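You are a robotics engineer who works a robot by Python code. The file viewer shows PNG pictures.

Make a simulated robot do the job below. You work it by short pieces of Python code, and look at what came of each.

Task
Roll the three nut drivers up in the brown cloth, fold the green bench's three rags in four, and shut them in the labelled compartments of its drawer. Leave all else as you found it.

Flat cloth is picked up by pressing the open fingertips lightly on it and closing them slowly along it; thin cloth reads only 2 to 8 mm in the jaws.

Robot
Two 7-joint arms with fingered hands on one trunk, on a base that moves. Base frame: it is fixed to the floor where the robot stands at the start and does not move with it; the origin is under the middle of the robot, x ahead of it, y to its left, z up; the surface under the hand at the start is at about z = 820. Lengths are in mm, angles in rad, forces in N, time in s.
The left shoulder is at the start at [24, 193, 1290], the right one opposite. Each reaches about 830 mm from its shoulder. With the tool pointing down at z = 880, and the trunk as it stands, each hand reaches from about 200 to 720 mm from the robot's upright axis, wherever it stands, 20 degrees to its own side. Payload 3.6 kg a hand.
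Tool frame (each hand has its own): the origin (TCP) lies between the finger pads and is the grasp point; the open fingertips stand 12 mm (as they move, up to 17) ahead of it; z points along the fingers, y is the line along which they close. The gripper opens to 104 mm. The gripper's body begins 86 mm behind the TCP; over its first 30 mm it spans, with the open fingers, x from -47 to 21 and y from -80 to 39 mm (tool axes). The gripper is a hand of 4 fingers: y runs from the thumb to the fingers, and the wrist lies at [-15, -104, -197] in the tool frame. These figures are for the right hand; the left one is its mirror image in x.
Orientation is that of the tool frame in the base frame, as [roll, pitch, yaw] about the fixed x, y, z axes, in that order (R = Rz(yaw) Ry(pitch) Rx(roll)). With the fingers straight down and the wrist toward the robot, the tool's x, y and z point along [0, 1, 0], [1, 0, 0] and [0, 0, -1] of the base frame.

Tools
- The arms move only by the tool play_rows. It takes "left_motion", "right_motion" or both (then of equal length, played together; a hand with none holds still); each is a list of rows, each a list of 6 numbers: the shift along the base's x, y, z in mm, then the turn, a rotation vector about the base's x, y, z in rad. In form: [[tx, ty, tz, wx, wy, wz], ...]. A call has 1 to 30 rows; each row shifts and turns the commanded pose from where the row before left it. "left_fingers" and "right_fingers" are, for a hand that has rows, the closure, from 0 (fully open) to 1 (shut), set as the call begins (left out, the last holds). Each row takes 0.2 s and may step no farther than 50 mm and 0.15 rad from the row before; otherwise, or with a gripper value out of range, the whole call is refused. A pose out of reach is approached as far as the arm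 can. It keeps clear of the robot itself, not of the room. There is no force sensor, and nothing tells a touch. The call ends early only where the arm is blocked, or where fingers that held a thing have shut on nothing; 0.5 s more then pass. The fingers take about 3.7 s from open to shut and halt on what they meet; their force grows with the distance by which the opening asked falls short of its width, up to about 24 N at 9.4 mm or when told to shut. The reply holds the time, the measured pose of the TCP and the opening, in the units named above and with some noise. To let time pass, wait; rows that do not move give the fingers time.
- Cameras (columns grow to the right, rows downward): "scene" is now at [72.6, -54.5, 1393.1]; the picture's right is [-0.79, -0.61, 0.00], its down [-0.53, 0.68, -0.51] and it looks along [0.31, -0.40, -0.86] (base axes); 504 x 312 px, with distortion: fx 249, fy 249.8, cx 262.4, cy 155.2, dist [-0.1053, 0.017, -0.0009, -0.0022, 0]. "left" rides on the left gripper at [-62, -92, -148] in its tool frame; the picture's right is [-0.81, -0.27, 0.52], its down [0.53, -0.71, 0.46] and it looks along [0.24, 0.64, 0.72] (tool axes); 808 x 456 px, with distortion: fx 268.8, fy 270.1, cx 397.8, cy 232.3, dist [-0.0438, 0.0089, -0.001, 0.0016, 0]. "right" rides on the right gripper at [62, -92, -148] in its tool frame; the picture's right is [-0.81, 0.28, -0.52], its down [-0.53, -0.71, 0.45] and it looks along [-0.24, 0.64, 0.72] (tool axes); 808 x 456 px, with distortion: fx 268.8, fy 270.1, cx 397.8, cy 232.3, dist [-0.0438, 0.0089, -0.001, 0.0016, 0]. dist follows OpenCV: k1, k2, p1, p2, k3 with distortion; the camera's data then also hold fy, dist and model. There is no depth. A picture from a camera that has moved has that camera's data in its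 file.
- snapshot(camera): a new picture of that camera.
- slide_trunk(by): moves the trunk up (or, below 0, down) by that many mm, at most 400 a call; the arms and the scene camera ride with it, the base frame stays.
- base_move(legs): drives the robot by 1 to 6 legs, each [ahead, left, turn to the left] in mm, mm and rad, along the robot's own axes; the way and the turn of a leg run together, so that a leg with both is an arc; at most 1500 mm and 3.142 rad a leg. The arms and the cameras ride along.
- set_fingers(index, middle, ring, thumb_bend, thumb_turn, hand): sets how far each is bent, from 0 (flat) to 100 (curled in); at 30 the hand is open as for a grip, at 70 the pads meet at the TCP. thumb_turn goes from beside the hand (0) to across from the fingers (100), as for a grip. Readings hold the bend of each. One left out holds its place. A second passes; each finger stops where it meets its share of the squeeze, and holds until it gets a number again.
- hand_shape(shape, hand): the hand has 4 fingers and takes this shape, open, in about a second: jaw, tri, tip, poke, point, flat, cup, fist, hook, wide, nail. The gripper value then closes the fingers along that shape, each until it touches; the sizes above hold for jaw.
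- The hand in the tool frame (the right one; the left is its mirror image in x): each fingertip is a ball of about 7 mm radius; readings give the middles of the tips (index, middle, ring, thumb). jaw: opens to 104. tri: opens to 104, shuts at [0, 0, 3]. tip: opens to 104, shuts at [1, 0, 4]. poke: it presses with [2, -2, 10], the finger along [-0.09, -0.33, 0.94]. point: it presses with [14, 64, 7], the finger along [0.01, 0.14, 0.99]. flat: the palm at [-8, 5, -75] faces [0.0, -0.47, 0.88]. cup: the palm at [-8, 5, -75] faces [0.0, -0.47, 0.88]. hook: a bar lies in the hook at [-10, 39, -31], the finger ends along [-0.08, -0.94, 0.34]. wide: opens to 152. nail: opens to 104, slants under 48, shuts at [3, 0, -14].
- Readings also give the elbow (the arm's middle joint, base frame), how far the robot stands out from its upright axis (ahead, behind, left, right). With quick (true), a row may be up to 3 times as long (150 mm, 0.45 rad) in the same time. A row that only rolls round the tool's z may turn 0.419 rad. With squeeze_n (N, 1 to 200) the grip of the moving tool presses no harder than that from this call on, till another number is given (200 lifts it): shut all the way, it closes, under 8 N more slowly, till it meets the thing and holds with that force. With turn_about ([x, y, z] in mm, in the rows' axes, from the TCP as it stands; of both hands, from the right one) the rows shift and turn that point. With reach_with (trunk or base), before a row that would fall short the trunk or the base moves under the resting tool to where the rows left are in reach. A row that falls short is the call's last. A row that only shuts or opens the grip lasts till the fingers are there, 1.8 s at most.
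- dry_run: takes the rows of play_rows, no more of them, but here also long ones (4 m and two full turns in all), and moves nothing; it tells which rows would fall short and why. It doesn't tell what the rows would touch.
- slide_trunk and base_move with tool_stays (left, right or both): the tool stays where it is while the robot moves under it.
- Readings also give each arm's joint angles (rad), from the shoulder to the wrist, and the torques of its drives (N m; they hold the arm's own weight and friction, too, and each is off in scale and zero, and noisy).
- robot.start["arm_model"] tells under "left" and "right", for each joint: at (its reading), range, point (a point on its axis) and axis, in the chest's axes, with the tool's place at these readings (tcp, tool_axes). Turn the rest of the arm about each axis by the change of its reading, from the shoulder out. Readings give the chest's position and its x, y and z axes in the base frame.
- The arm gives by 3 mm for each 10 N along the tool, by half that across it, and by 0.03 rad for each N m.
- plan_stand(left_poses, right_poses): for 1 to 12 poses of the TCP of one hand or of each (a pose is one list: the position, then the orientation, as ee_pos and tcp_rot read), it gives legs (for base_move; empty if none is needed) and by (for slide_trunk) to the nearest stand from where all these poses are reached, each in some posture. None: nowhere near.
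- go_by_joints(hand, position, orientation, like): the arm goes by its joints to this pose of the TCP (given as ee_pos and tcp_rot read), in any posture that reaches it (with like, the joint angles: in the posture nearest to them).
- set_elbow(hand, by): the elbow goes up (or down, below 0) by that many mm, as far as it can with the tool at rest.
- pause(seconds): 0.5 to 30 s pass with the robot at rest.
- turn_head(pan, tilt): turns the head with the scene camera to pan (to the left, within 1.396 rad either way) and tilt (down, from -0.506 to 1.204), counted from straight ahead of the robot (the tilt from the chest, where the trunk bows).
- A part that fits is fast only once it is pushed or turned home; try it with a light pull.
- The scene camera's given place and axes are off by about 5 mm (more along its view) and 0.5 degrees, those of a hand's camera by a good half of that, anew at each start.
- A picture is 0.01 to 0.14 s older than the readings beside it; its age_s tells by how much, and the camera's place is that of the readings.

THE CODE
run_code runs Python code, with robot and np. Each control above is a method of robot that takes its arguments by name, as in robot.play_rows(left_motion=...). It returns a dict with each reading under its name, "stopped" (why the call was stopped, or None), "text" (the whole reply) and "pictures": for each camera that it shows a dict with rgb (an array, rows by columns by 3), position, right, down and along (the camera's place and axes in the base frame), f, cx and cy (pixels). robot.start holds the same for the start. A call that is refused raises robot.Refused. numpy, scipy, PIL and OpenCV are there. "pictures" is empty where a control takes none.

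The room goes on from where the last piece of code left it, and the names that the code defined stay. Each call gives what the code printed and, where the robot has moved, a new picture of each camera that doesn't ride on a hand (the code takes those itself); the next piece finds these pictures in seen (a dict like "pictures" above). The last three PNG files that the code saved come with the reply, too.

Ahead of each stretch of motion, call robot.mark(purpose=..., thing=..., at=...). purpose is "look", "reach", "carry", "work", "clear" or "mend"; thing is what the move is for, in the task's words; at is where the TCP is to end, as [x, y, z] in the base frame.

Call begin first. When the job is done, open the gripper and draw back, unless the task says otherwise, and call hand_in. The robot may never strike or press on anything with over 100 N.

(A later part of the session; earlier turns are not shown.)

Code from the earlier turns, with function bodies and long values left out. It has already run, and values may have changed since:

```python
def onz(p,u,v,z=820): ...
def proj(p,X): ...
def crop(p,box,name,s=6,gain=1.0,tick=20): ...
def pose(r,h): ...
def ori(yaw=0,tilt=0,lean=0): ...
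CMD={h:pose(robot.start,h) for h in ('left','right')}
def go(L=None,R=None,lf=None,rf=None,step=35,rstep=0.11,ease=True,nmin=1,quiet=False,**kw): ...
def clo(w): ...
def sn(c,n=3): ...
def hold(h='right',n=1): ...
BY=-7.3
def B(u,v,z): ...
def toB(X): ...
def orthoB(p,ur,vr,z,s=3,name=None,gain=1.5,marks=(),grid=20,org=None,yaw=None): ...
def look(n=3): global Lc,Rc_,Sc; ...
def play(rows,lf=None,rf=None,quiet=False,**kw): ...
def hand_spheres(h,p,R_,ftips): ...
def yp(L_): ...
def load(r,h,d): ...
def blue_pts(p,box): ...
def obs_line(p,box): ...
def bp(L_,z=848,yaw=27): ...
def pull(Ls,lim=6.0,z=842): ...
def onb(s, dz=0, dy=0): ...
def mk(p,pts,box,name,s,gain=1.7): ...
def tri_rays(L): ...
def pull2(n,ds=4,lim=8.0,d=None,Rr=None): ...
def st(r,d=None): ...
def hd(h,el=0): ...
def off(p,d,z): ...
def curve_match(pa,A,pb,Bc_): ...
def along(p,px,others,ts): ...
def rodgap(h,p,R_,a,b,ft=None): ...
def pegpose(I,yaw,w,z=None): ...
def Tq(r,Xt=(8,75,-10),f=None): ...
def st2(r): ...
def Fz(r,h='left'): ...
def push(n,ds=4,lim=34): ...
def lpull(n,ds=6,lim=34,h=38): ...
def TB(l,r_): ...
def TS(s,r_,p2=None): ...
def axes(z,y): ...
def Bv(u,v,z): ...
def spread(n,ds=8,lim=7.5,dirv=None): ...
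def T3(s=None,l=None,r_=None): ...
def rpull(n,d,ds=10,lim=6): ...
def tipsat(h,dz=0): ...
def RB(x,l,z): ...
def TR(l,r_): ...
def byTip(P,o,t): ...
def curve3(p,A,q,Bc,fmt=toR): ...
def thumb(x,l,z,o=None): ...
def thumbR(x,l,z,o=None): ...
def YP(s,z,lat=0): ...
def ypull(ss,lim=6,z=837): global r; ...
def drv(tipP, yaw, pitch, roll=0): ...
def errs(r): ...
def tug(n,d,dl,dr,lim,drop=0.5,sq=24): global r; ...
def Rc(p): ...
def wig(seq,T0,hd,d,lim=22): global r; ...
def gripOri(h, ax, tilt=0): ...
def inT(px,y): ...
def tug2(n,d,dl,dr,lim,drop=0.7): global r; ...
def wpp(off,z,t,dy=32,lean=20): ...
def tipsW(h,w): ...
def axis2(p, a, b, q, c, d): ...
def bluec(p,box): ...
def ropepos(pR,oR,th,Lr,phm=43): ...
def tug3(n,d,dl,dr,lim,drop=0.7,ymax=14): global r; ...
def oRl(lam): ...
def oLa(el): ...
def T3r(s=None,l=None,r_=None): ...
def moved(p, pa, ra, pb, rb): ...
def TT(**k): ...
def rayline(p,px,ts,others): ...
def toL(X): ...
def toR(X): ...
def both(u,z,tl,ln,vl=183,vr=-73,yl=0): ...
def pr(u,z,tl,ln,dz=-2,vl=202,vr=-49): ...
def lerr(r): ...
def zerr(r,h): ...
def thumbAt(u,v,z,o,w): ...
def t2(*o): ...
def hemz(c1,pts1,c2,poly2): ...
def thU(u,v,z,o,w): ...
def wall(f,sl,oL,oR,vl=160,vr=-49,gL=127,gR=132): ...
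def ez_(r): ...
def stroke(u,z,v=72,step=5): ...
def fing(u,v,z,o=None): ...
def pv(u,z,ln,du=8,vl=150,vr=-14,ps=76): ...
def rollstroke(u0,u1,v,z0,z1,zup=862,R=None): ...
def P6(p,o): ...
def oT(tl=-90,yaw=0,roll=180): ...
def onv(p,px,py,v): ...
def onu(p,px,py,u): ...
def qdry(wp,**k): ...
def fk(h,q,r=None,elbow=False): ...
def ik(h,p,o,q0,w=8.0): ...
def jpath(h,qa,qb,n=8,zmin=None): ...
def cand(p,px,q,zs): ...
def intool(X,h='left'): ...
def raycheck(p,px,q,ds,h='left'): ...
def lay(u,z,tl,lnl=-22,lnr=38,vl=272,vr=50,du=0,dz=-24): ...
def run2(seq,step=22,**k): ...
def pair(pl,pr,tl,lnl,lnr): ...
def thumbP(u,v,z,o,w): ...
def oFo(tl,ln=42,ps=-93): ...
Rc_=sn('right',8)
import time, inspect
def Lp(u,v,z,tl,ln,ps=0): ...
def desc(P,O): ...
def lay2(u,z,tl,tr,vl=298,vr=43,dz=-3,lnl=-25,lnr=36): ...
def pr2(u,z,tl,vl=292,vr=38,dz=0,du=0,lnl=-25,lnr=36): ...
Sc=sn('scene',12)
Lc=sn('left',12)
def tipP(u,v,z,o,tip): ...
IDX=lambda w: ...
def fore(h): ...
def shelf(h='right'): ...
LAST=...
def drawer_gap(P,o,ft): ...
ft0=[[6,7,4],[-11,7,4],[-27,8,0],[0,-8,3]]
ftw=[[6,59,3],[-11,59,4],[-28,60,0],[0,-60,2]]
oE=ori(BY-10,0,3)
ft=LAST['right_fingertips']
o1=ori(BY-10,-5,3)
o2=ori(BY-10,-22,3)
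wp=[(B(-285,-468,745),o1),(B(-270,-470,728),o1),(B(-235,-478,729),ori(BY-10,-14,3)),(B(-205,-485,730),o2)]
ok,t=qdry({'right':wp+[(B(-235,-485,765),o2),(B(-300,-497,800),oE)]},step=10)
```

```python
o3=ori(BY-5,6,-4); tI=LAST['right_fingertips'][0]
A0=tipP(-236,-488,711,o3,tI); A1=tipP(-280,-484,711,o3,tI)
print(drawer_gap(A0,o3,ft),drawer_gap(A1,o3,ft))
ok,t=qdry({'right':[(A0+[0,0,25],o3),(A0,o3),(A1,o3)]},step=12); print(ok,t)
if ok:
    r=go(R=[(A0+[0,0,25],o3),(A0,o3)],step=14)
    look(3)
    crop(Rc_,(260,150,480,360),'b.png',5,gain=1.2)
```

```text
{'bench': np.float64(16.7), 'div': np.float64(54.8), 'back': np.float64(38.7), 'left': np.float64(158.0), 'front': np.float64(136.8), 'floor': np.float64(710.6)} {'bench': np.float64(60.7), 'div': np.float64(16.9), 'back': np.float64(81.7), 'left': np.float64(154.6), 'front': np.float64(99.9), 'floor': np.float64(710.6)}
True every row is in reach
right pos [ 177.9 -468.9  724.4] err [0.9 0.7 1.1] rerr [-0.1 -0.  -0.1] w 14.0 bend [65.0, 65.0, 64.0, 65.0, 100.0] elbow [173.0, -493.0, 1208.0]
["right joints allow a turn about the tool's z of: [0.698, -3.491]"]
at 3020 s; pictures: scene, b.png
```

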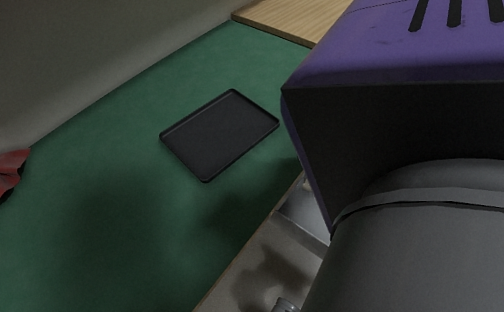

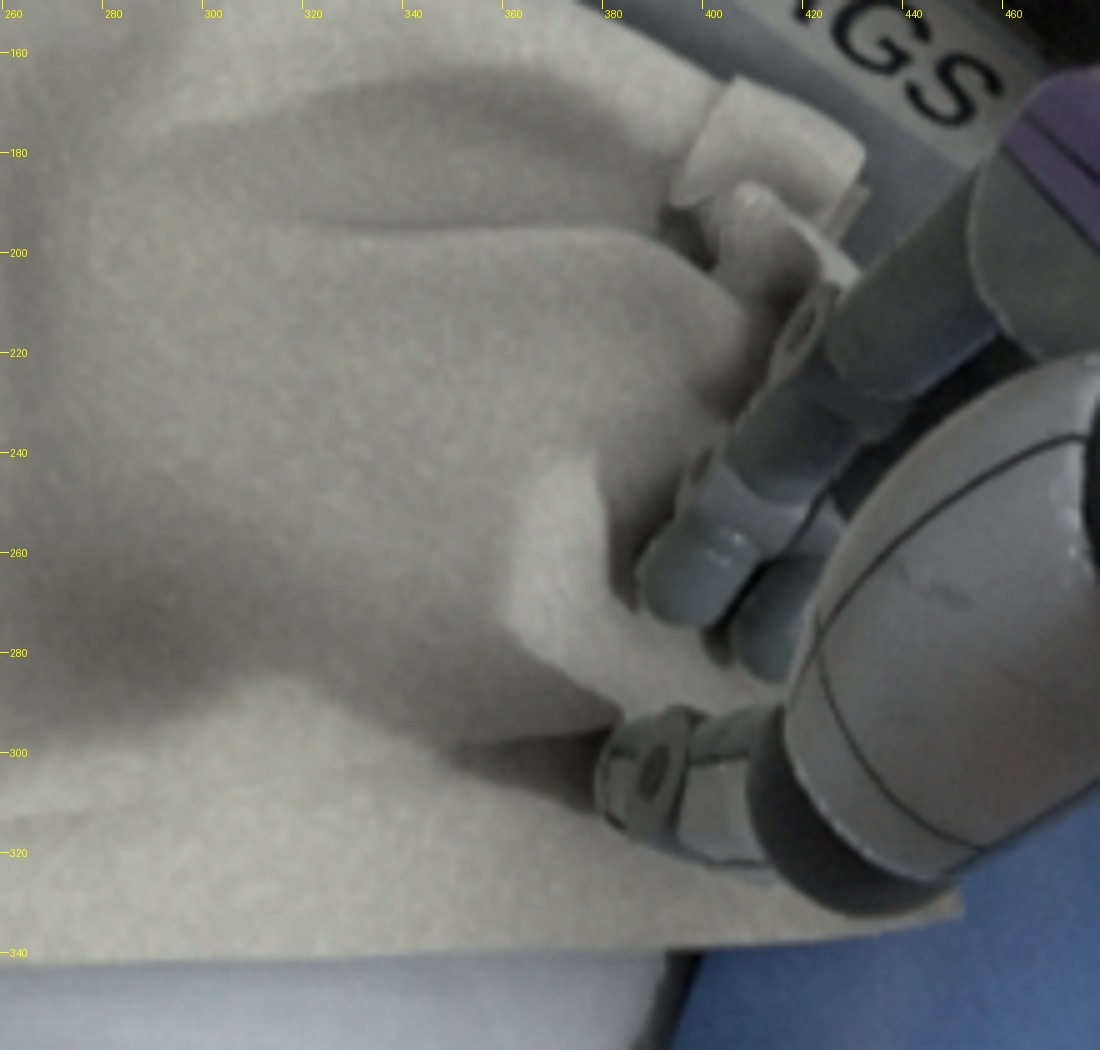

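```python
r=go(R=[(A0-[0,0,2.5],o3)],step=5)
r=go(R=[(A1-[0,0,2.5],o3)],step=7)
r=go(R=[(A1+[0,0,25],o3),(B(-300,-500,805),oE)],step=16)
look(8)
crop(Rc_,(220,150,480,380),'b.png',4,gain=1.2)
orthoB(Rc_,(-360,-150),(-580,-330),716,4,'a.png')
```

```text
right pos [ 178.3 -469.3  723.3] err [1.3 0.3 2.5] rerr [-0.2 -0.1 -0.1] w 14.0 bend [66.0, 65.0, 64.0, 65.0, 100.0] elbow [173.0, -493.0, 1207.0]
["right joints allow a turn about the tool's z of: [0.698, -3.491]"]
right pos [ 135.7 -459.3  723.3] err [1.8 0.8 2.5] rerr [-0.2 -0.3 -0.1] w 14.0 bend [65.0, 65.0, 64.0, 65.0, 100.0] elbow [165.0, -497.0, 1192.0]
["right joints allow a turn about the tool's z of: [0.873, -3.316]"]
right pos [ 127.2 -469.9  806.6] err [0.4 0.5 1.6] rerr [-0.3 -0.2 -0.1] w 13.7 bend [64.0, 65.0, 64.0, 65.0, 100.0] elbow [186.0, -481.0, 1239.0]
["right joints allow a turn about the tool's z of: [0.873, -3.491]"]
at 3024 s; pictures: scene, b.png, a.png
```

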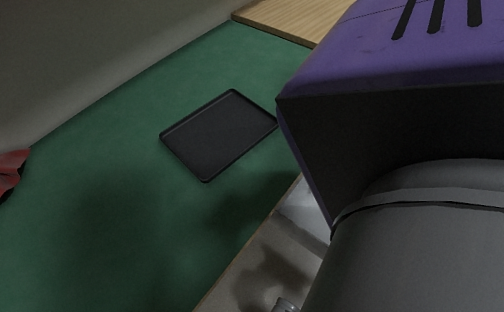

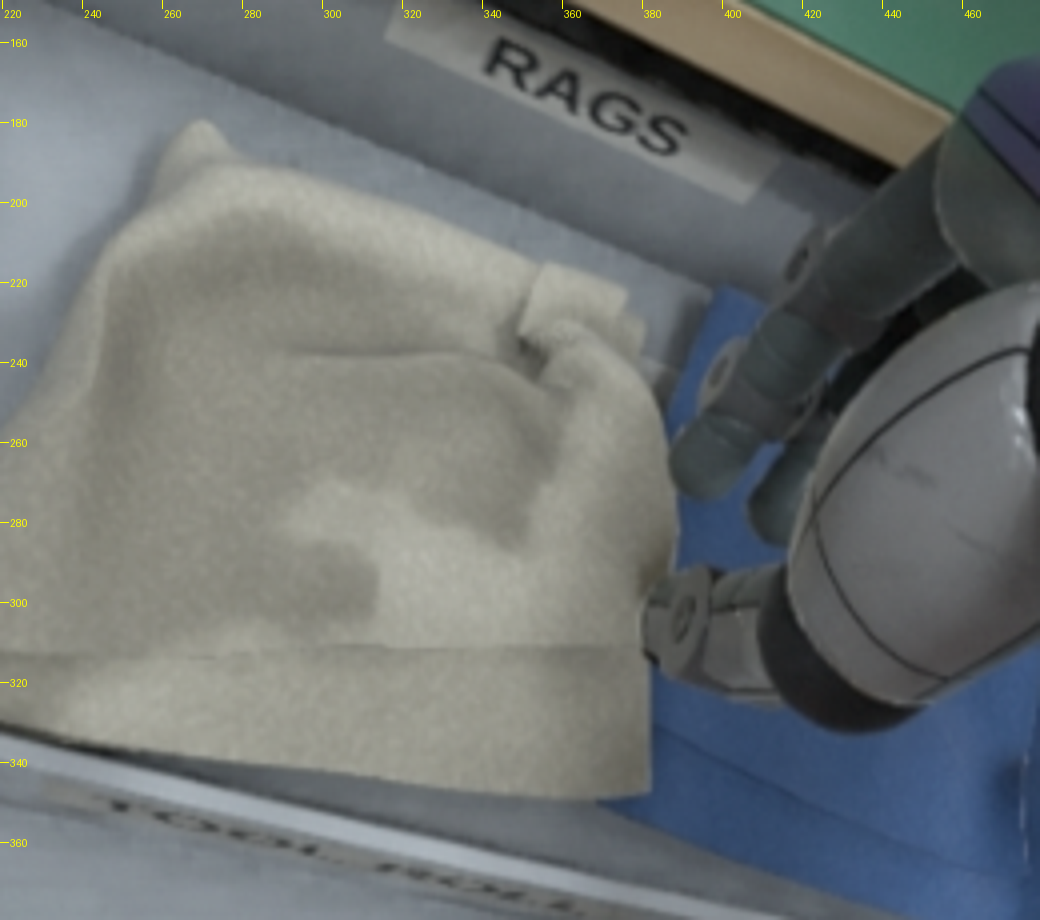

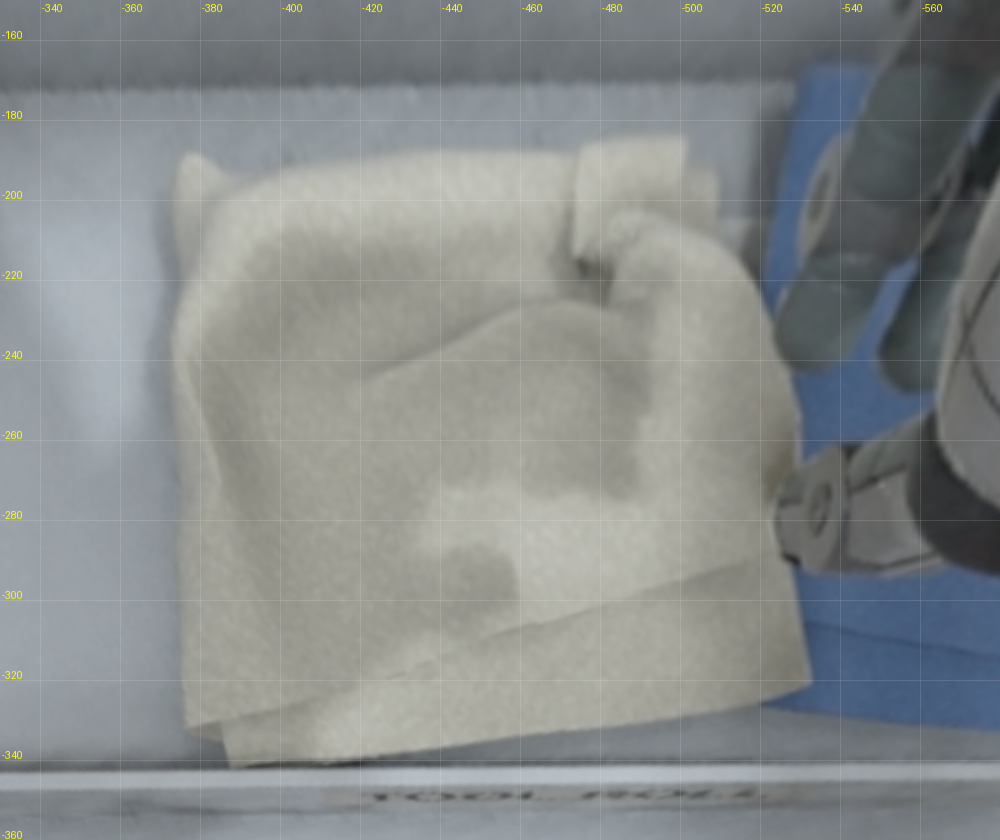

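```python
print(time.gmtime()[3:5],np.round(LAST['right_joint angles'],2),np.round(LAST['left_joint angles'],2))
r=robot.turn_head(pan=0.0,tilt=0.8); LAST=r
look(10)
crop(Sc,(190,70,330,170),'a.png',9,gain=1.3,tick=10)
print(proj(Sc,B(300,90,840)),proj(Lc,B(300,90,840)))
qa=np.array(LAST['right_joint angles'])
Pt=B(-60,-200,985); 
for o in [ori(BY+20,-20,40),ori(BY+30,-10,30),ori(BY+10,-10,55)]:
    for seed in [[0.85,0.35,-0.65,2.2,0.3,-1.4,1.26],[1.2,0.6,-0.9,2.0,0.8,-1.2,0.6]]:
        q,e=ik('right',Pt,o,seed,w=3); print(np.round(q,2),round(e,1))
```

```text
(20, 36) [ 0.03  2.05 -1.7   2.22  1.72  1.28  0.05] [ 1.38  1.7  -1.12  1.97  2.71 -0.84 -1.52]
[253.14138785 115.17253594] [334.50005412 258.40874814]
[ 0.5   0.34  0.76  2.45  1.57 -1.68  0.23] 9.0
[ 2.19  1.98 -1.86  2.45  2.26 -0.43 -0.23] 9.0
[ 0.65  0.53  0.59  2.45  1.54 -1.82  0.35] 2.2
[ 0.58  0.62  0.58  2.45  1.56 -1.71  0.35] 2.2
[ 0.45  0.31  0.78  2.45  1.57 -1.66  0.49] 2.2
[ 0.37  0.38  0.76  2.45  1.6  -1.55  0.49] 2.2
at 3026 s; pictures: scene, a.png
```

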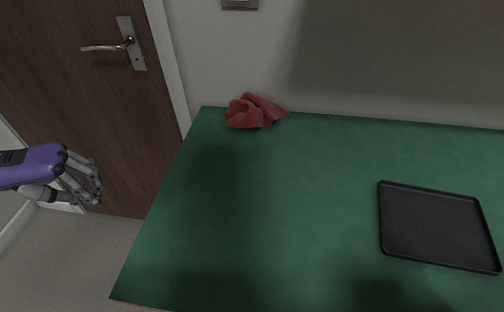

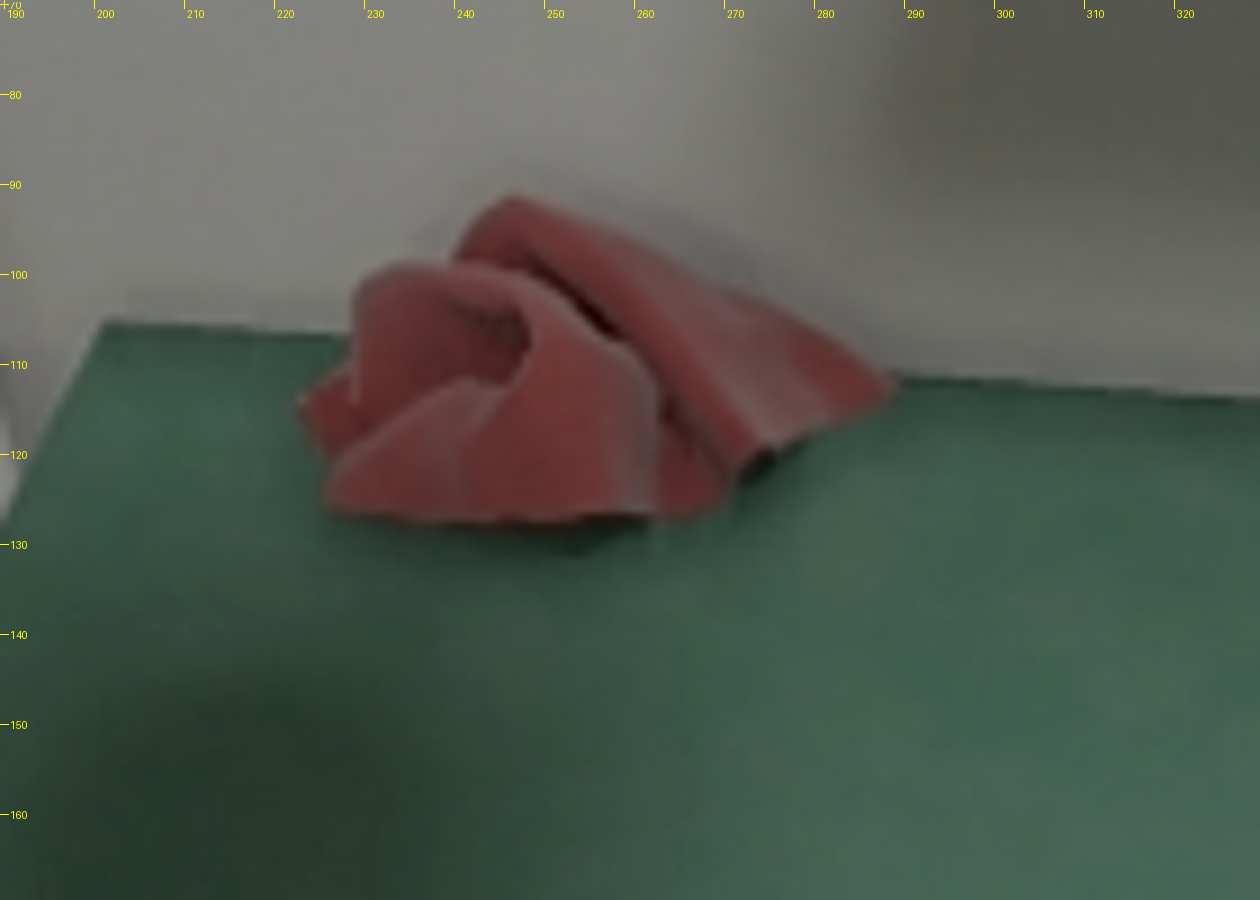

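```python
Pt=B(70,-110,965); ot=ori(BY+25,-20,40)
qb,e=ik('right',Pt,ot,[0.9,0.6,-0.6,2.0,0.9,-1.0,0.6],w=6); print(np.round(qb,2),round(e,1))
for P,O in jpath('right',qa,qb,10): 
    S,rr=hand_spheres('right',P,O,LAST['right_fingertips']); print(*desc(P,O),drawer_gap(P,O,LAST['right_fingertips'])['bench'],toB(P+O.apply([-15,-104,-197])).round())
```

```text
[ 0.78  0.82 -0.09  2.13  1.4  -0.97  0.33] 0.3
[-299. -500.  807.] [-10.  -0.   3.] 77.5 [-407. -506. 1002.]
[-270. -430.  753.] [-8.  3. 15.] 45.4 [-374. -481.  944.]
[-232. -356.  723.] [-3.  4. 26.] 4.4 [-330. -450.  900.]
[-188. -286.  713.] [ 3.  3. 34.] -17.8 [-279. -414.  872.]
[-143. -224.  722.] [ 9. -0. 40.] -21.0 [-224. -378.  862.]
[ -97. -173.  745.] [15. -4. 44.] -22.0 [-169. -344.  870.]
[ -54. -135.  780.] [19. -8. 45.] -20.0 [-119. -316.  893.]
[ -14. -109.  823.] [ 23. -12.  44.] -8.0 [ -75. -297.  928.]
[ 21. -97. 870.] [ 25. -16.  43.] 28.9 [ -41. -287.  971.]
[ 49. -98. 919.] [ 26. -18.  41.] 79.1 [ -17. -287. 1018.]
[  70. -110.  965.] [ 25. -20.  40.] 126.7 [  -4. -297. 1062.]
at 3026 s; pictures: none, as the robot has not moved
```

```python
wp=[(B(-255,-510,880),ori(BY-5,6,8)),(B(-110,-440,965),ori(BY+5,0,18))]
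ok,t=qdry({'right':wp},step=30); print(ok,t)
if ok:
    robot.mark(purpose='clear',thing='beige rag',at=Pt.tolist())
    r=go(R=wp,step=30,rf=clo(44))
    qa=np.array(LAST['right_joint angles']); print(np.round(qa,2),shelf().min())
    for P,O in jpath('right',qa,qb,6): print(*desc(P,O),toB(P+O.apply([-15,-104,-197])).round())
```

```text
False right hand would fall short: row 7, 8, 9 (row 7: joint 2 at its end (1 is at the shoulder); short by 9.0 mm and 0.017 rad; another posture of the arm reaches the last pose; with reach_with the robot l
at 3026 s; pictures: scene
```

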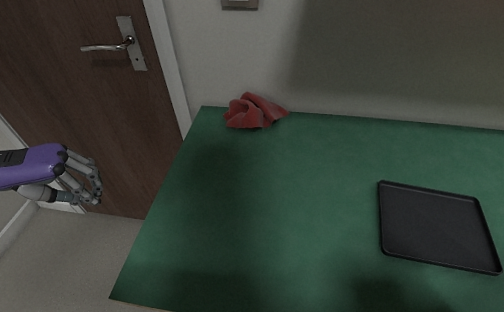

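```python
cands={'a':[(B(-255,-500,870),ori(BY-5,3,20)),(B(-130,-400,935),ori(BY+10,-5,45))],
'b':[(B(-255,-480,865),ori(BY-5,0,25)),(B(-140,-330,910),ori(BY+10,-8,48)),(B(-30,-200,950),ori(BY+20,-15,48)),(Pt,ot)],
'c':[(B(-255,-500,870),ori(BY+10,5,10)),(B(-130,-430,930),ori(BY+30,0,20))],
'd':[(B(-255,-500,870),ori(BY-10,-10,15)),(B(-100,-450,930),ori(BY-10,-30,30))]}
for k,wp in cands.items(): print(k,qdry({'right':wp},step=30))
q=qa.copy()
for P,O in cands['b']:
    q,e=ik('right',P,O,q,w=3); print(np.round(q,2),round(e,1))
```

```text
a (True, 'every row is in reach')
b (True, 'every row is in reach')
c (True, 'every row is in reach')
d (True, 'every row is in reach')
[-0.08  2.19 -1.61  2.06  1.32  1.42  0.61] 0.1
[-0.09  2.37 -1.13  2.21  1.17  1.37  0.85] 0.0
[-0.03  2.51 -0.56  2.29  1.39  1.07  0.94] 0.0
[-0.15  2.51 -0.03  2.13  1.64  0.71  0.88] 0.1
at 3026 s; pictures: scene
```

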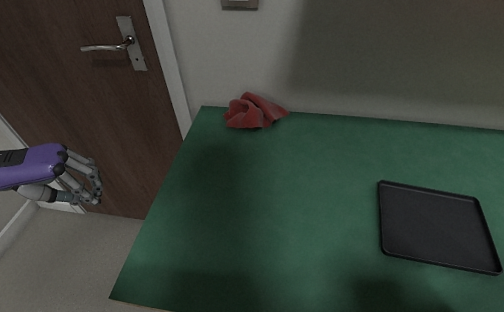

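```python
robot.mark(purpose='clear',thing='beige rag',at=Pt.tolist())
r=go(R=cands['b'][:3],step=30,rf=clo(44))
print(np.round(LAST['right_joint angles'],2),shelf().min(),toB(np.array(LAST['right_elbow'])).round())
```

```text
right pos [ 433.3 -206.9  950.8] err [0.6 0.3 0.8] rerr [-0.2  0.  -0.1] w 41.4 bend [53.0, 53.0, 53.0, 54.0, 100.0] elbow [229.0, -434.0, 1305.0]
["right joints allow a turn about the tool's z of: [3.491, -6.283]"]
[ 0.15  2.3  -0.54  2.3   1.25  0.81  1.02] 223.0 [-203. -451. 1305.]
at 3030 s; pictures: scene
```

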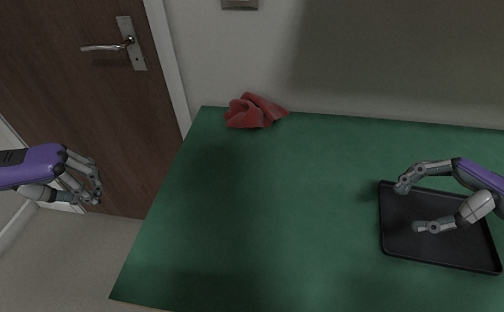

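```python
qa=np.array(LAST['right_joint angles'])
Wp=jpath('right',qa,qb,8); zmin=1e9
for P,O in Wp:
    S,rr=hand_spheres('right',P,O,LAST['right_fingertips']); zmin=min(zmin,(S[:,2]-rr).min()); print(*desc(P,O),(S[:,2]-rr).min().round())
if zmin>865:
    r=robot.go_by_joints(hand='right',position=Pt.tolist(),orientation=ot.as_euler('xyz').tolist(),like=qb.tolist()); LAST=r; CMD['right']=pose(r,'right')
    print(r['stopped'],np.round(r['right_joint angles'],2),r['right_elbow'],desc(*CMD['right']))
    look(8)
    print(proj(Rc_,B(300,90,840)))
    crop(Rc_,(300,150,500,300),'c.png',6,gain=1.4)
```

```text
[ -30. -199.  951.] [ 20. -15.  48.] 930.0
[  -5. -200.  939.] [ 18. -17.  44.] 919.0
[  18. -198.  931.] [ 16. -19.  42.] 910.0
[  39. -193.  927.] [ 14. -20.  40.] 906.0
[  56. -183.  928.] [ 14. -21.  39.] 906.0
[  68. -170.  932.] [ 14. -20.  39.] 910.0
[  75. -153.  939.] [ 16. -20.  39.] 918.0
[  76. -133.  950.] [ 20. -20.  39.] 929.0
[  70. -110.  964.] [ 25. -20.  40.] 943.0
None [ 0.94  1.14 -0.43  2.13  1.54 -0.62  0.38] [212.0, -469.0, 1011.0] (array([  71., -110.,  965.]), array([ 25., -20.,  40.]))
[404.96597788 237.40397959]
at 3033 s; pictures: scene, c.png
```

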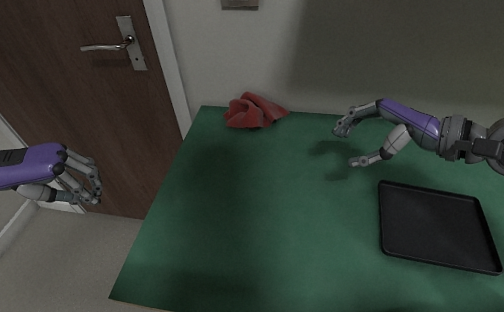

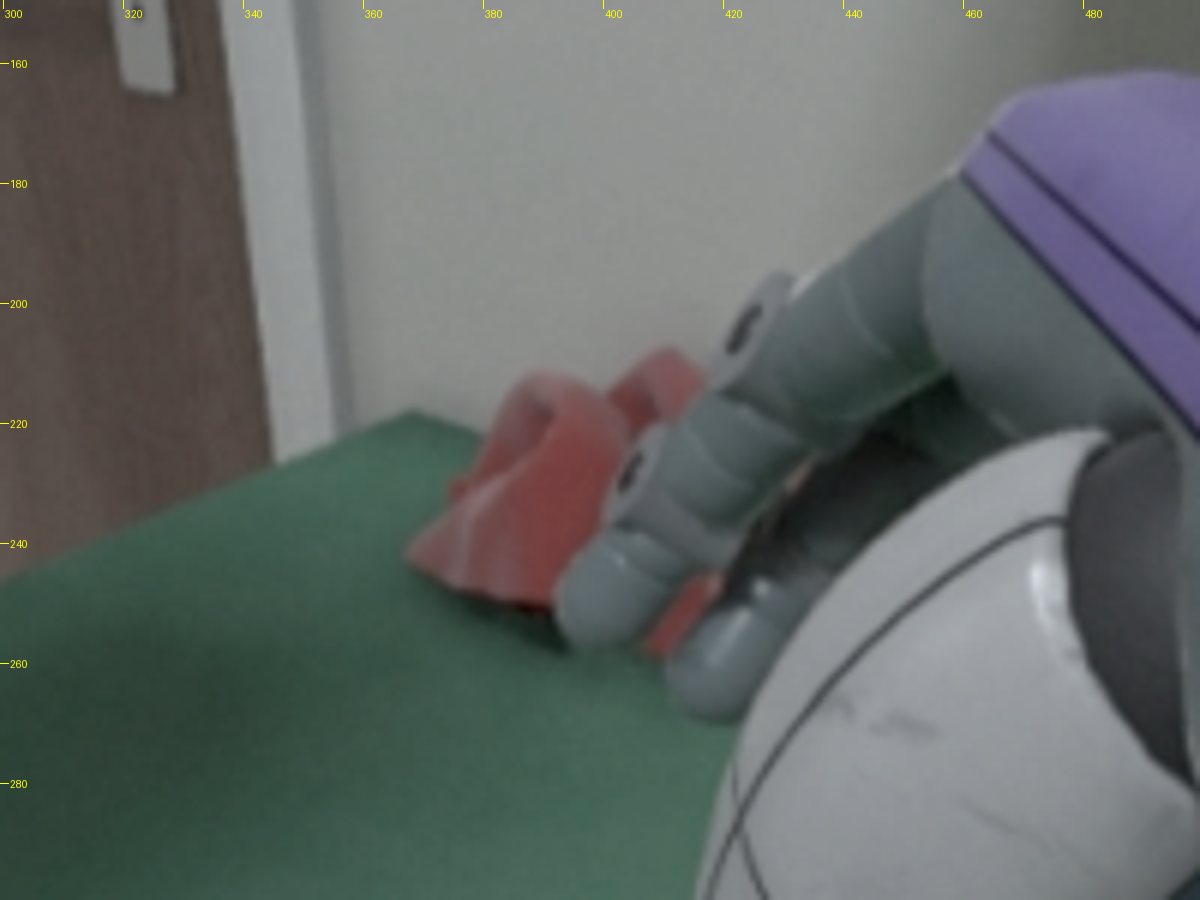

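```python
oA=ori(BY-15,-25,-5); PA=B(195,205,885)
wp=[(B(60,270,925),ori(BY-35,-25,-3)),(PA,oA)]
ok,t=qdry({'left':wp},step=28); print(ok,t)
if ok:
    robot.mark(purpose='reach',thing='red rag',at=B(262,160,835).tolist())
    r=go(L=wp,step=28,lf=clo(40))
    print(np.round(LAST['left_joint angles'],2),fore('left'))
    look(8)
    print(proj(Lc,B(300,90,840)))
    crop(Lc,(380,130,600,310),'a.png',6,gain=1.5,tick=10)
    crop(Sc,(190,70,330,170),'b.png',8,gain=1.3,tick=10)
```

```text
True every row is in reach
left pos [707.6 165.4 885.4] err [ 0.2 -0.6  0.4] rerr [ 0.2  0.  -0.1] w 38.6 bend [54.0, 55.0, 55.0, 55.0, 100.0] elbow [314.9, 422.0, 1022.0]
["left joints allow a turn about the tool's z of: [0.175, -3.316]"]
[ 1.51  0.9  -1.1   1.67  0.85 -0.55  0.5 ] 200
[469.76567878 206.84530803]
at 3036 s; pictures: scene, a.png, b.png
```

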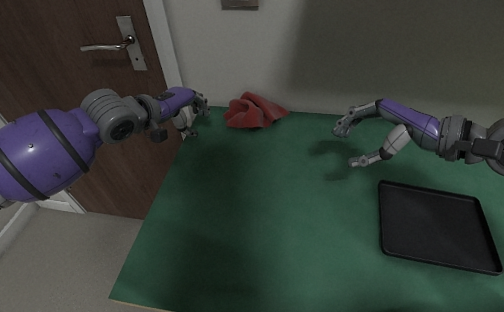

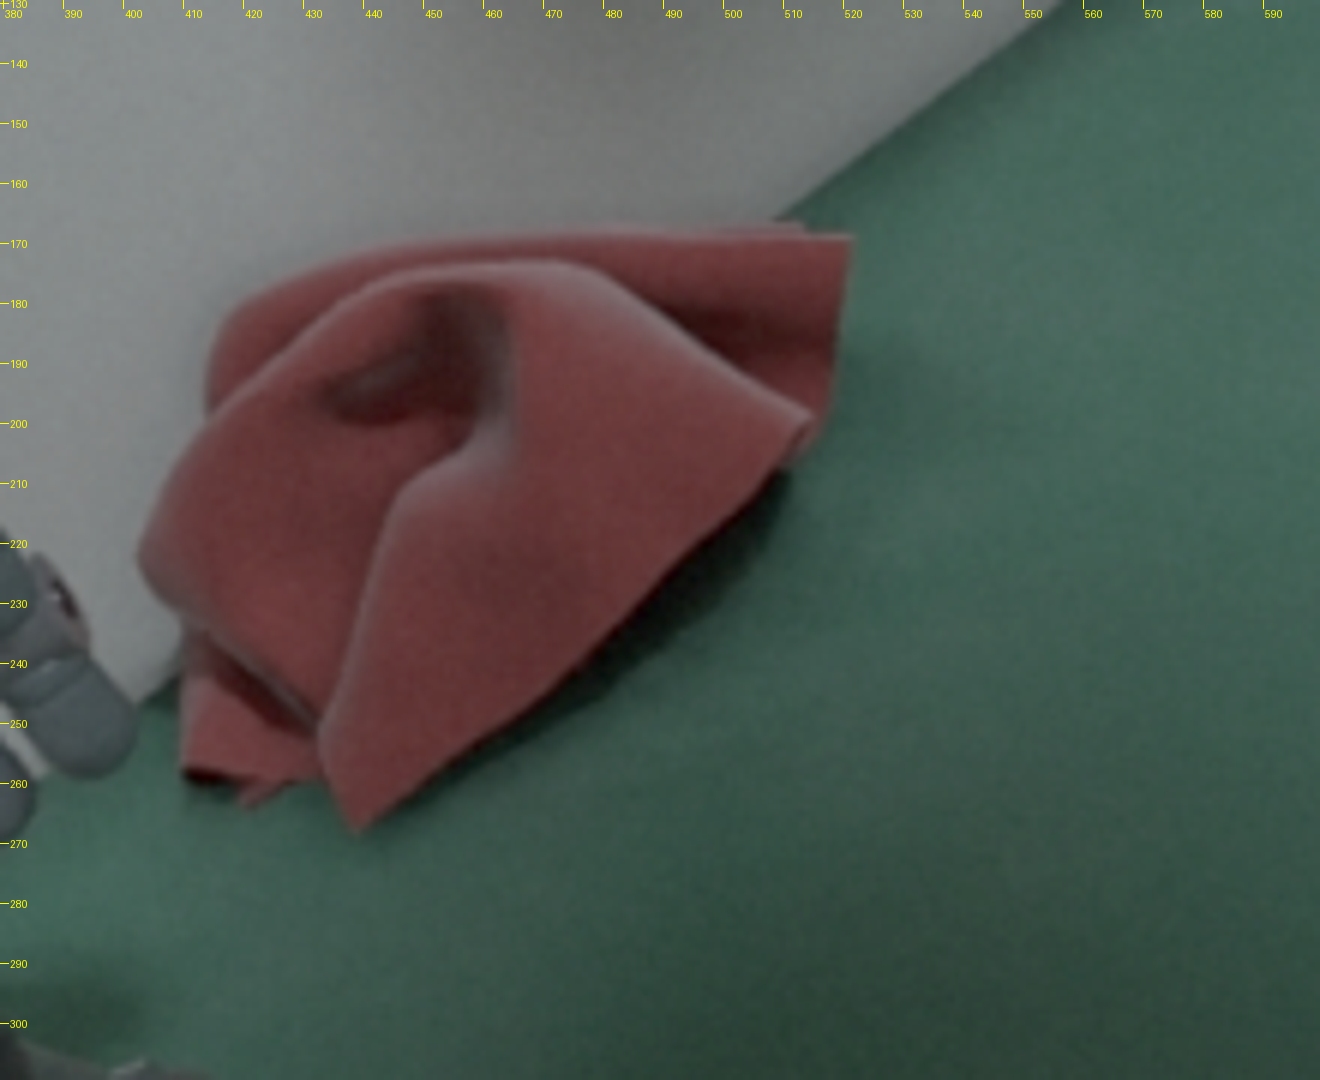

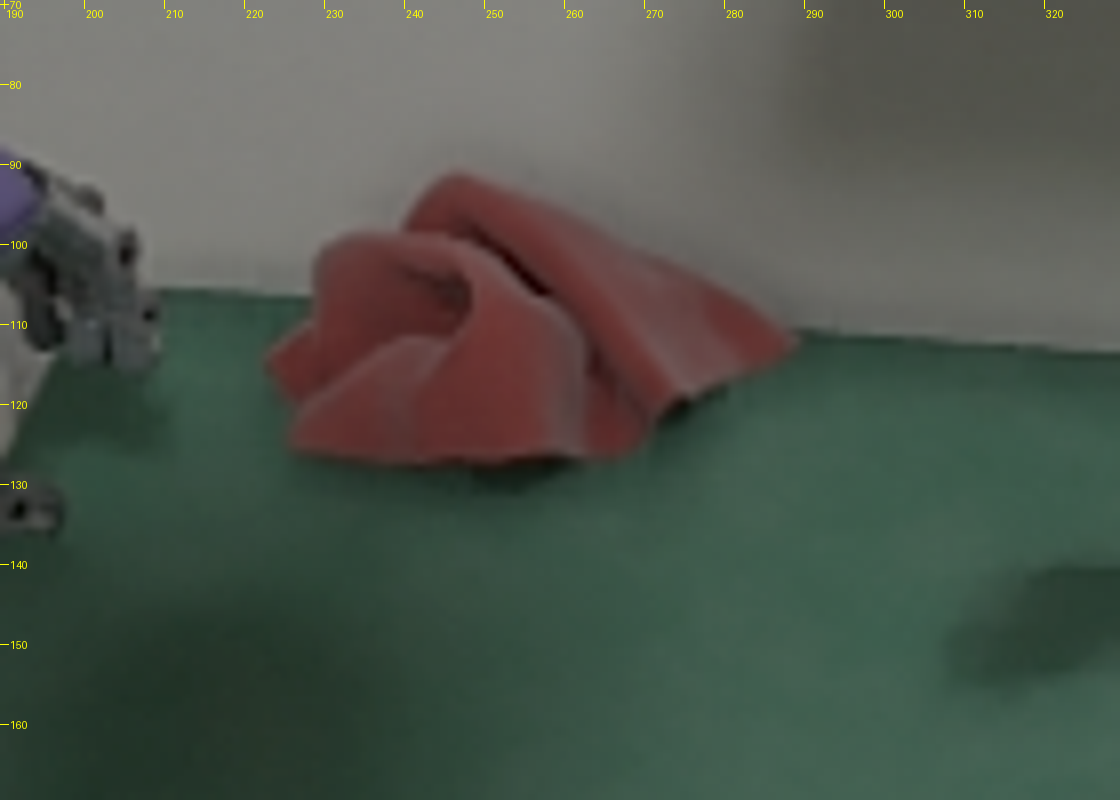

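```python
print('A',t2((Lc,(439,268)),(Sc,(225.5,125.5))),t2((Lc,(439,268)),(Rc_,(367,242))))
print('B',t2((Lc,(410,258)),(Sc,(222.5,114.5))),t2((Lc,(410,258)),(Rc_,(374,231))))
print('tip',toB(onz(Lc,420,264,822)).round(),proj(Sc,onz(Lc,420,264,822)).round(1))
print('ridge'); cand(Lc,(432.5,253),Sc,[825,832,840,848]); cand(Lc,(446,211),Sc,[840,850,860,870])
print('hem'); cand(Lc,(455,255),Sc,[822,828,834]); cand(Lc,(490,226),Sc,[822,830,838,846]); cand(Lc,(514,199),Sc,[830,840,850]); cand(Lc,(521,169),Sc,[830,840,850])
print('C',t2((Lc,(512,166.5)),(Sc,(289.5,112.5))))
Lc=sn('left',16)
crop(Lc,(395,205,475,280),'a.png',14,gain=1.7,tick=10)
```

```text
A (array([267., 162., 822.]), array([0.1, 0.1])) (array([266., 162., 821.]), array([1.4, 1.4]))
B (array([304., 179., 831.]), array([0.2, 0.2])) (array([301., 179., 829.]), array([3., 3.]))
tip [295. 174. 822.] [223.7 118.9]
ridge
  z 825 [293. 156. 825.] [229.8 119. ]
  z 832 [282. 157. 832.] [228.1 119.4]
  z 840 [269. 159. 840.] [226.  119.8]
  z 848 [256. 161. 848.] [223.8 120.3]
  z 840 [328. 109. 840.] [248.3 108.6]
  z 850 [308. 114. 850.] [244.8 109.7]
  z 860 [288. 120. 860.] [241.1 110.8]
  z 870 [267. 126. 870.] [237.1 111.9]
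hem
  z 822 [268. 141. 822.] [233.3 125.8]
  z 828 [260. 142. 828.] [231.7 126. ]
  z 834 [251. 144. 834.] [230.1 126.2]
  z 822 [272.  91. 822.] [251.5 126.5]
  z 830 [260.  96. 830.] [248.8 126.7]
  z 838 [249. 101. 838.] [246.  126.9]
  z 846 [237. 106. 846.] [243.1 127.2]
  z 830 [273.  52. 830.] [265.5 125. ]
  z 840 [258.  61. 840.] [261.4 125.4]
  z 850 [243.  70. 850.] [257.  125.7]
  z 830 [317.   2. 830.] [285.4 116.7]
  z 840 [299.  14. 840.] [280.6 117.3]
  z 850 [281.  26. 850.] [275.6 118. ]
C (array([348.,  -8., 824.]), array([0.5, 0.5]))
at 3036 s; pictures: a.png
```

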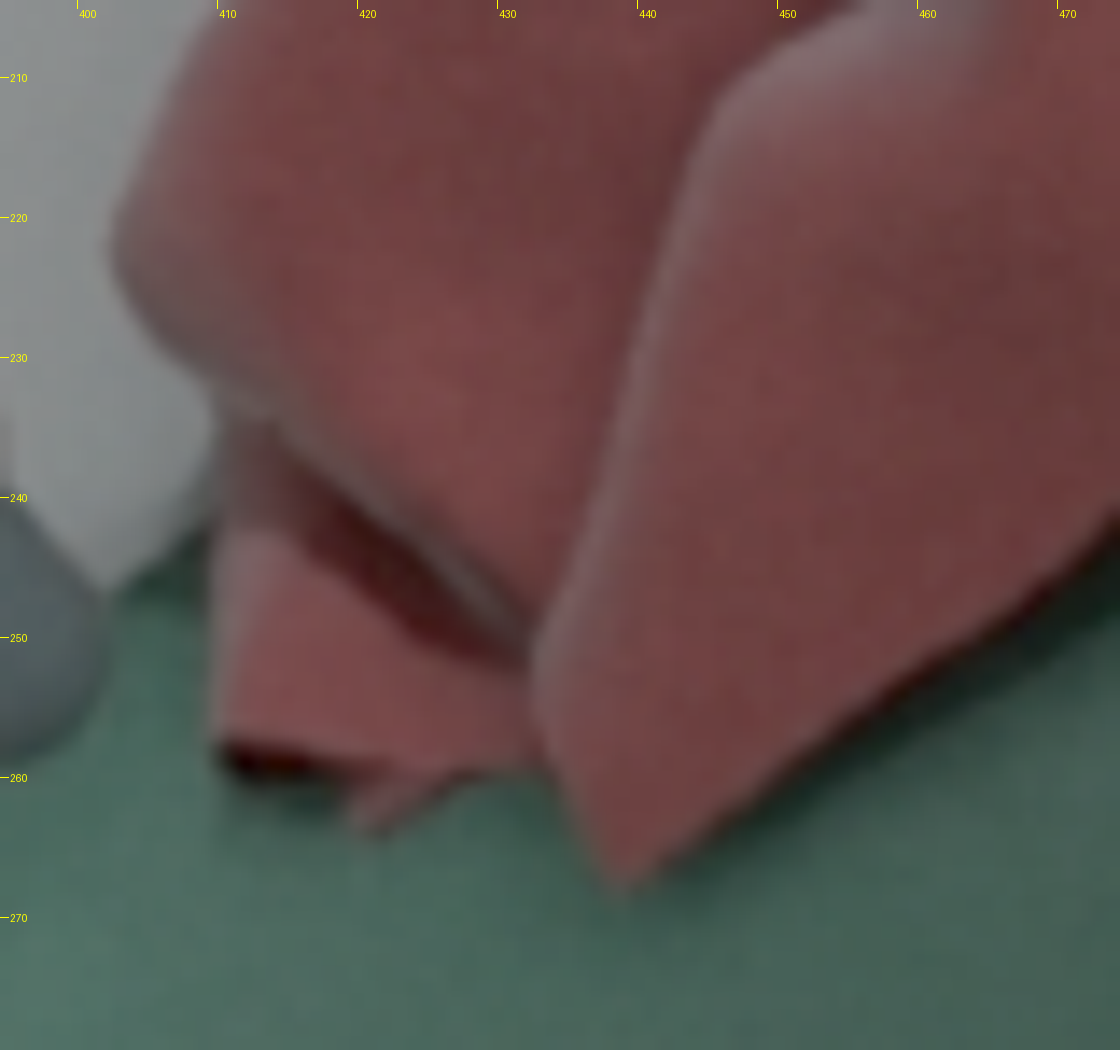

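```python
oG=ori(BY-5,-20,14); PG=B(272.5,151,838.5)
wp=[(PG+[-8,4,38],oG),(PG,oG)]
ok,t=qdry({'left':wp},step=14); print(ok,t)
if ok:
    robot.mark(purpose='reach',thing='red rag',at=PG.tolist())
    r=go(L=wp,step=14,lf=clo(24))
    look(4)
    crop(Lc,(340,200,500,340),'a.png',7,gain=1.6,tick=10)
    crop(Sc,(190,70,310,150),'b.png',8,gain=1.3,tick=10)
    crop(Rc_,(330,190,430,280),'c.png',8,gain=1.4,tick=10)
```

```text
True every row is in reach
left pos [776.6 101.9 839.7] err [-0.8 -0.7  1.2] rerr [-0.2  0.2  0. ] w 23.5 bend [61.0, 61.0, 60.0, 61.0, 100.0] elbow [390.0, 295.0, 990.0]
["left joints allow a turn about the tool's z of: [1.396, -1.396]"]
at 3039 s; pictures: scene, a.png, b.png, c.png
```

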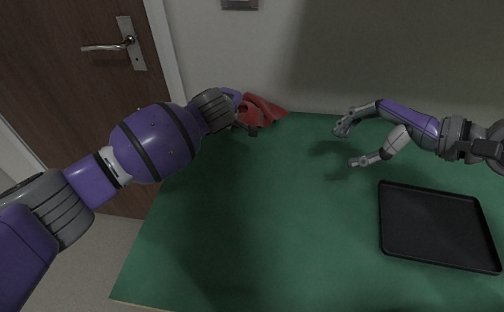

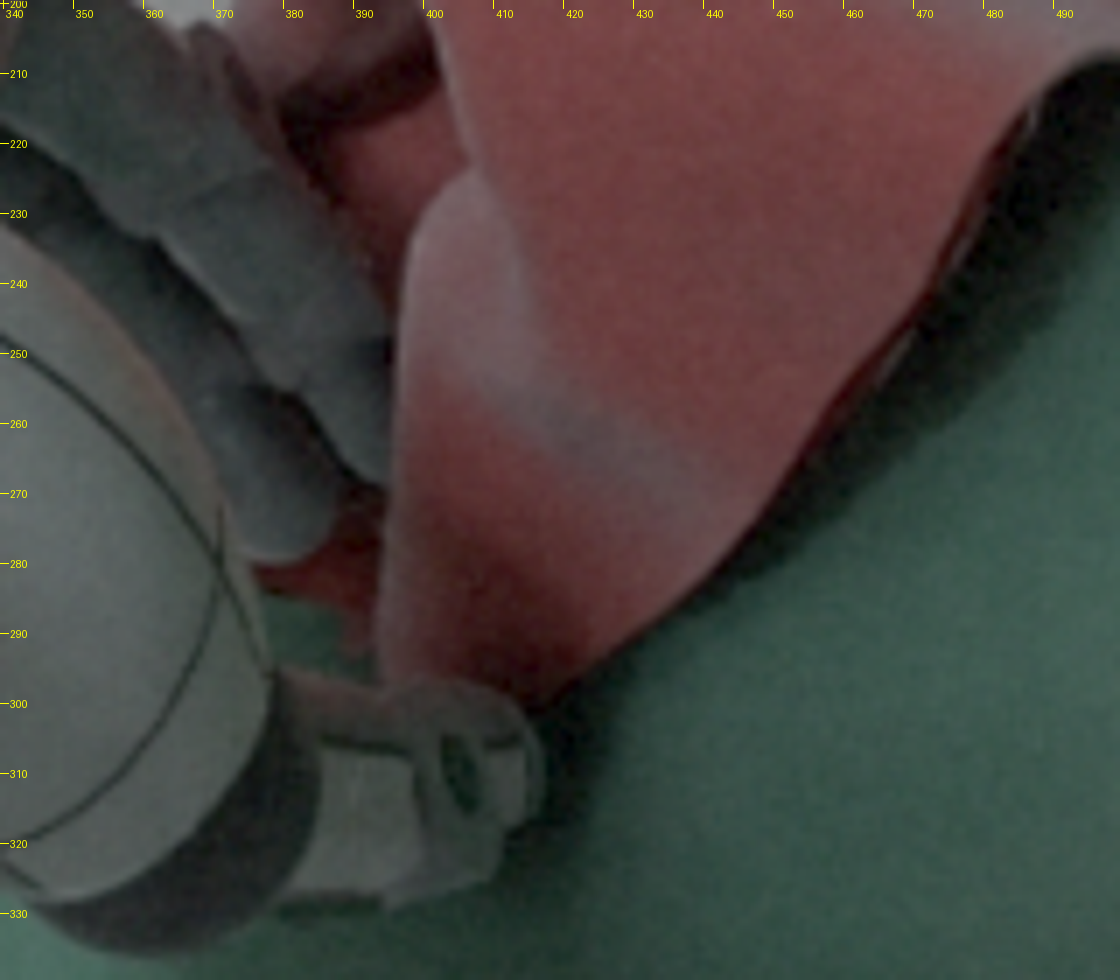

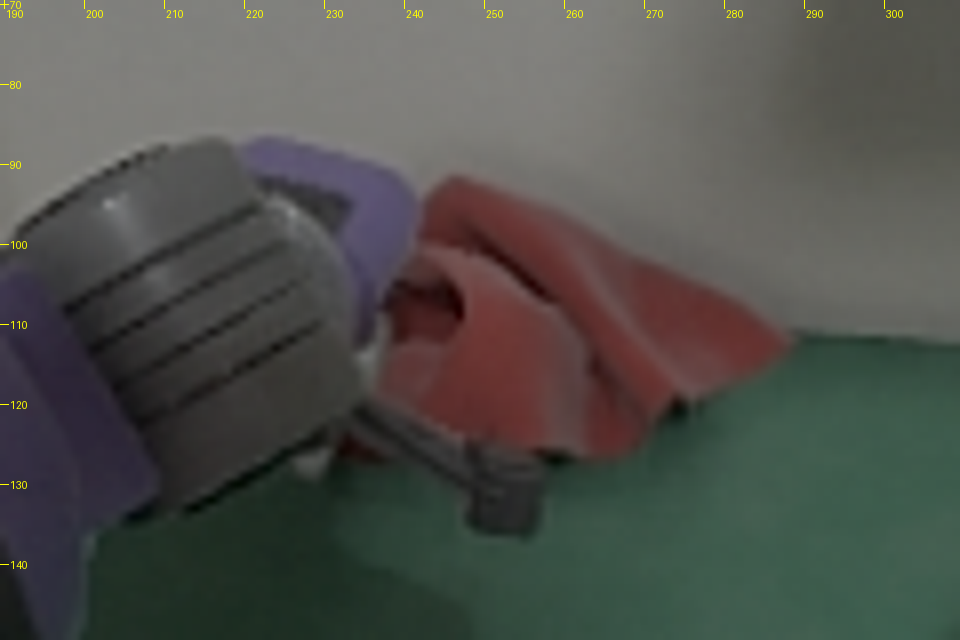

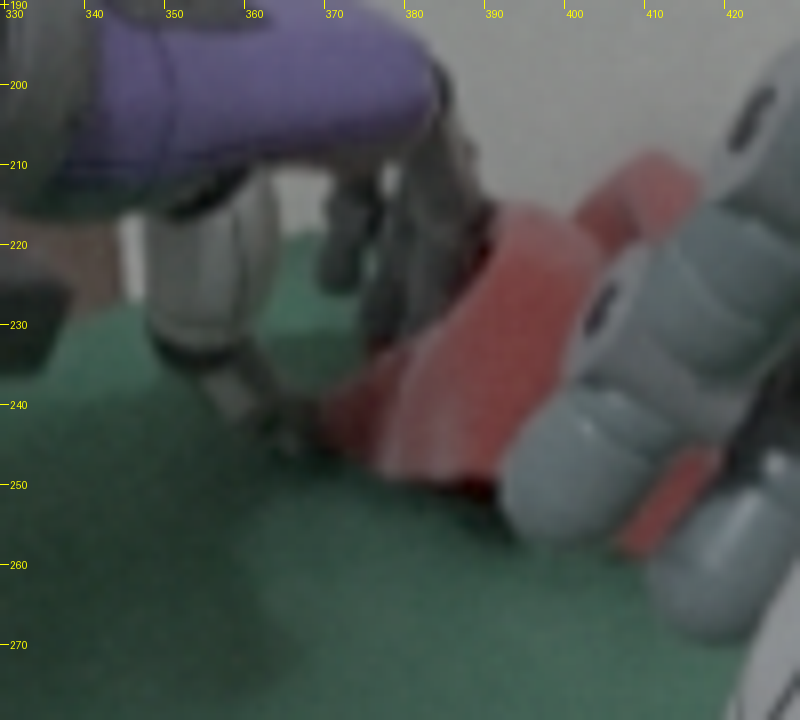

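```python
r=go(L=[(PG+[-1,0,-3],oG)],lf=1,nmin=7,ease=False,squeeze_n=20)
r=play(hold('left',3))
robot.mark(purpose='carry',thing='red rag',at=B(20,190,1210).tolist())
r=go(L=[(B(255,156,865),oG),(B(215,170,925),ori(BY-5,-20,5))],step=14)
look(4)
crop(Lc,(320,180,560,400),'a.png',5,gain=1.6,tick=10)
crop(Rc_,(300,130,450,290),'c.png',6,gain=1.4,tick=10)
```

```text
left pos [776.4 101.9 835.7] err [ 0.  -0.7  0.2] rerr [-0.2  0.2 -0.1] w 0.0 bend [70.0, 72.0, 72.0, 70.0, 100.0] elbow [390.0, 294.0, 988.0]
["left joints allow a turn about the tool's z of: [1.396, -1.396]"]
left pos [776.5 102.  835.7] err [ 0.1 -0.6  0.2] rerr [-0.2  0.2 -0.1] w 0.0 bend [70.0, 72.0, 72.0, 71.0, 100.0] elbow [390.0, 294.0, 988.0]
["left joints allow a turn about the tool's z of: [1.396, -1.396]"]
left pos [722.6 128.  925. ] err [-0.2 -0.7  0. ] rerr [0.  0.1 0.1] w 0.0 bend [70.0, 72.0, 72.0, 71.0, 100.0] elbow [365.0, 366.0, 1016.1]
["left joints allow a turn about the tool's z of: [2.094, -2.443]"]
at 3045 s; pictures: scene, a.png, c.png
```

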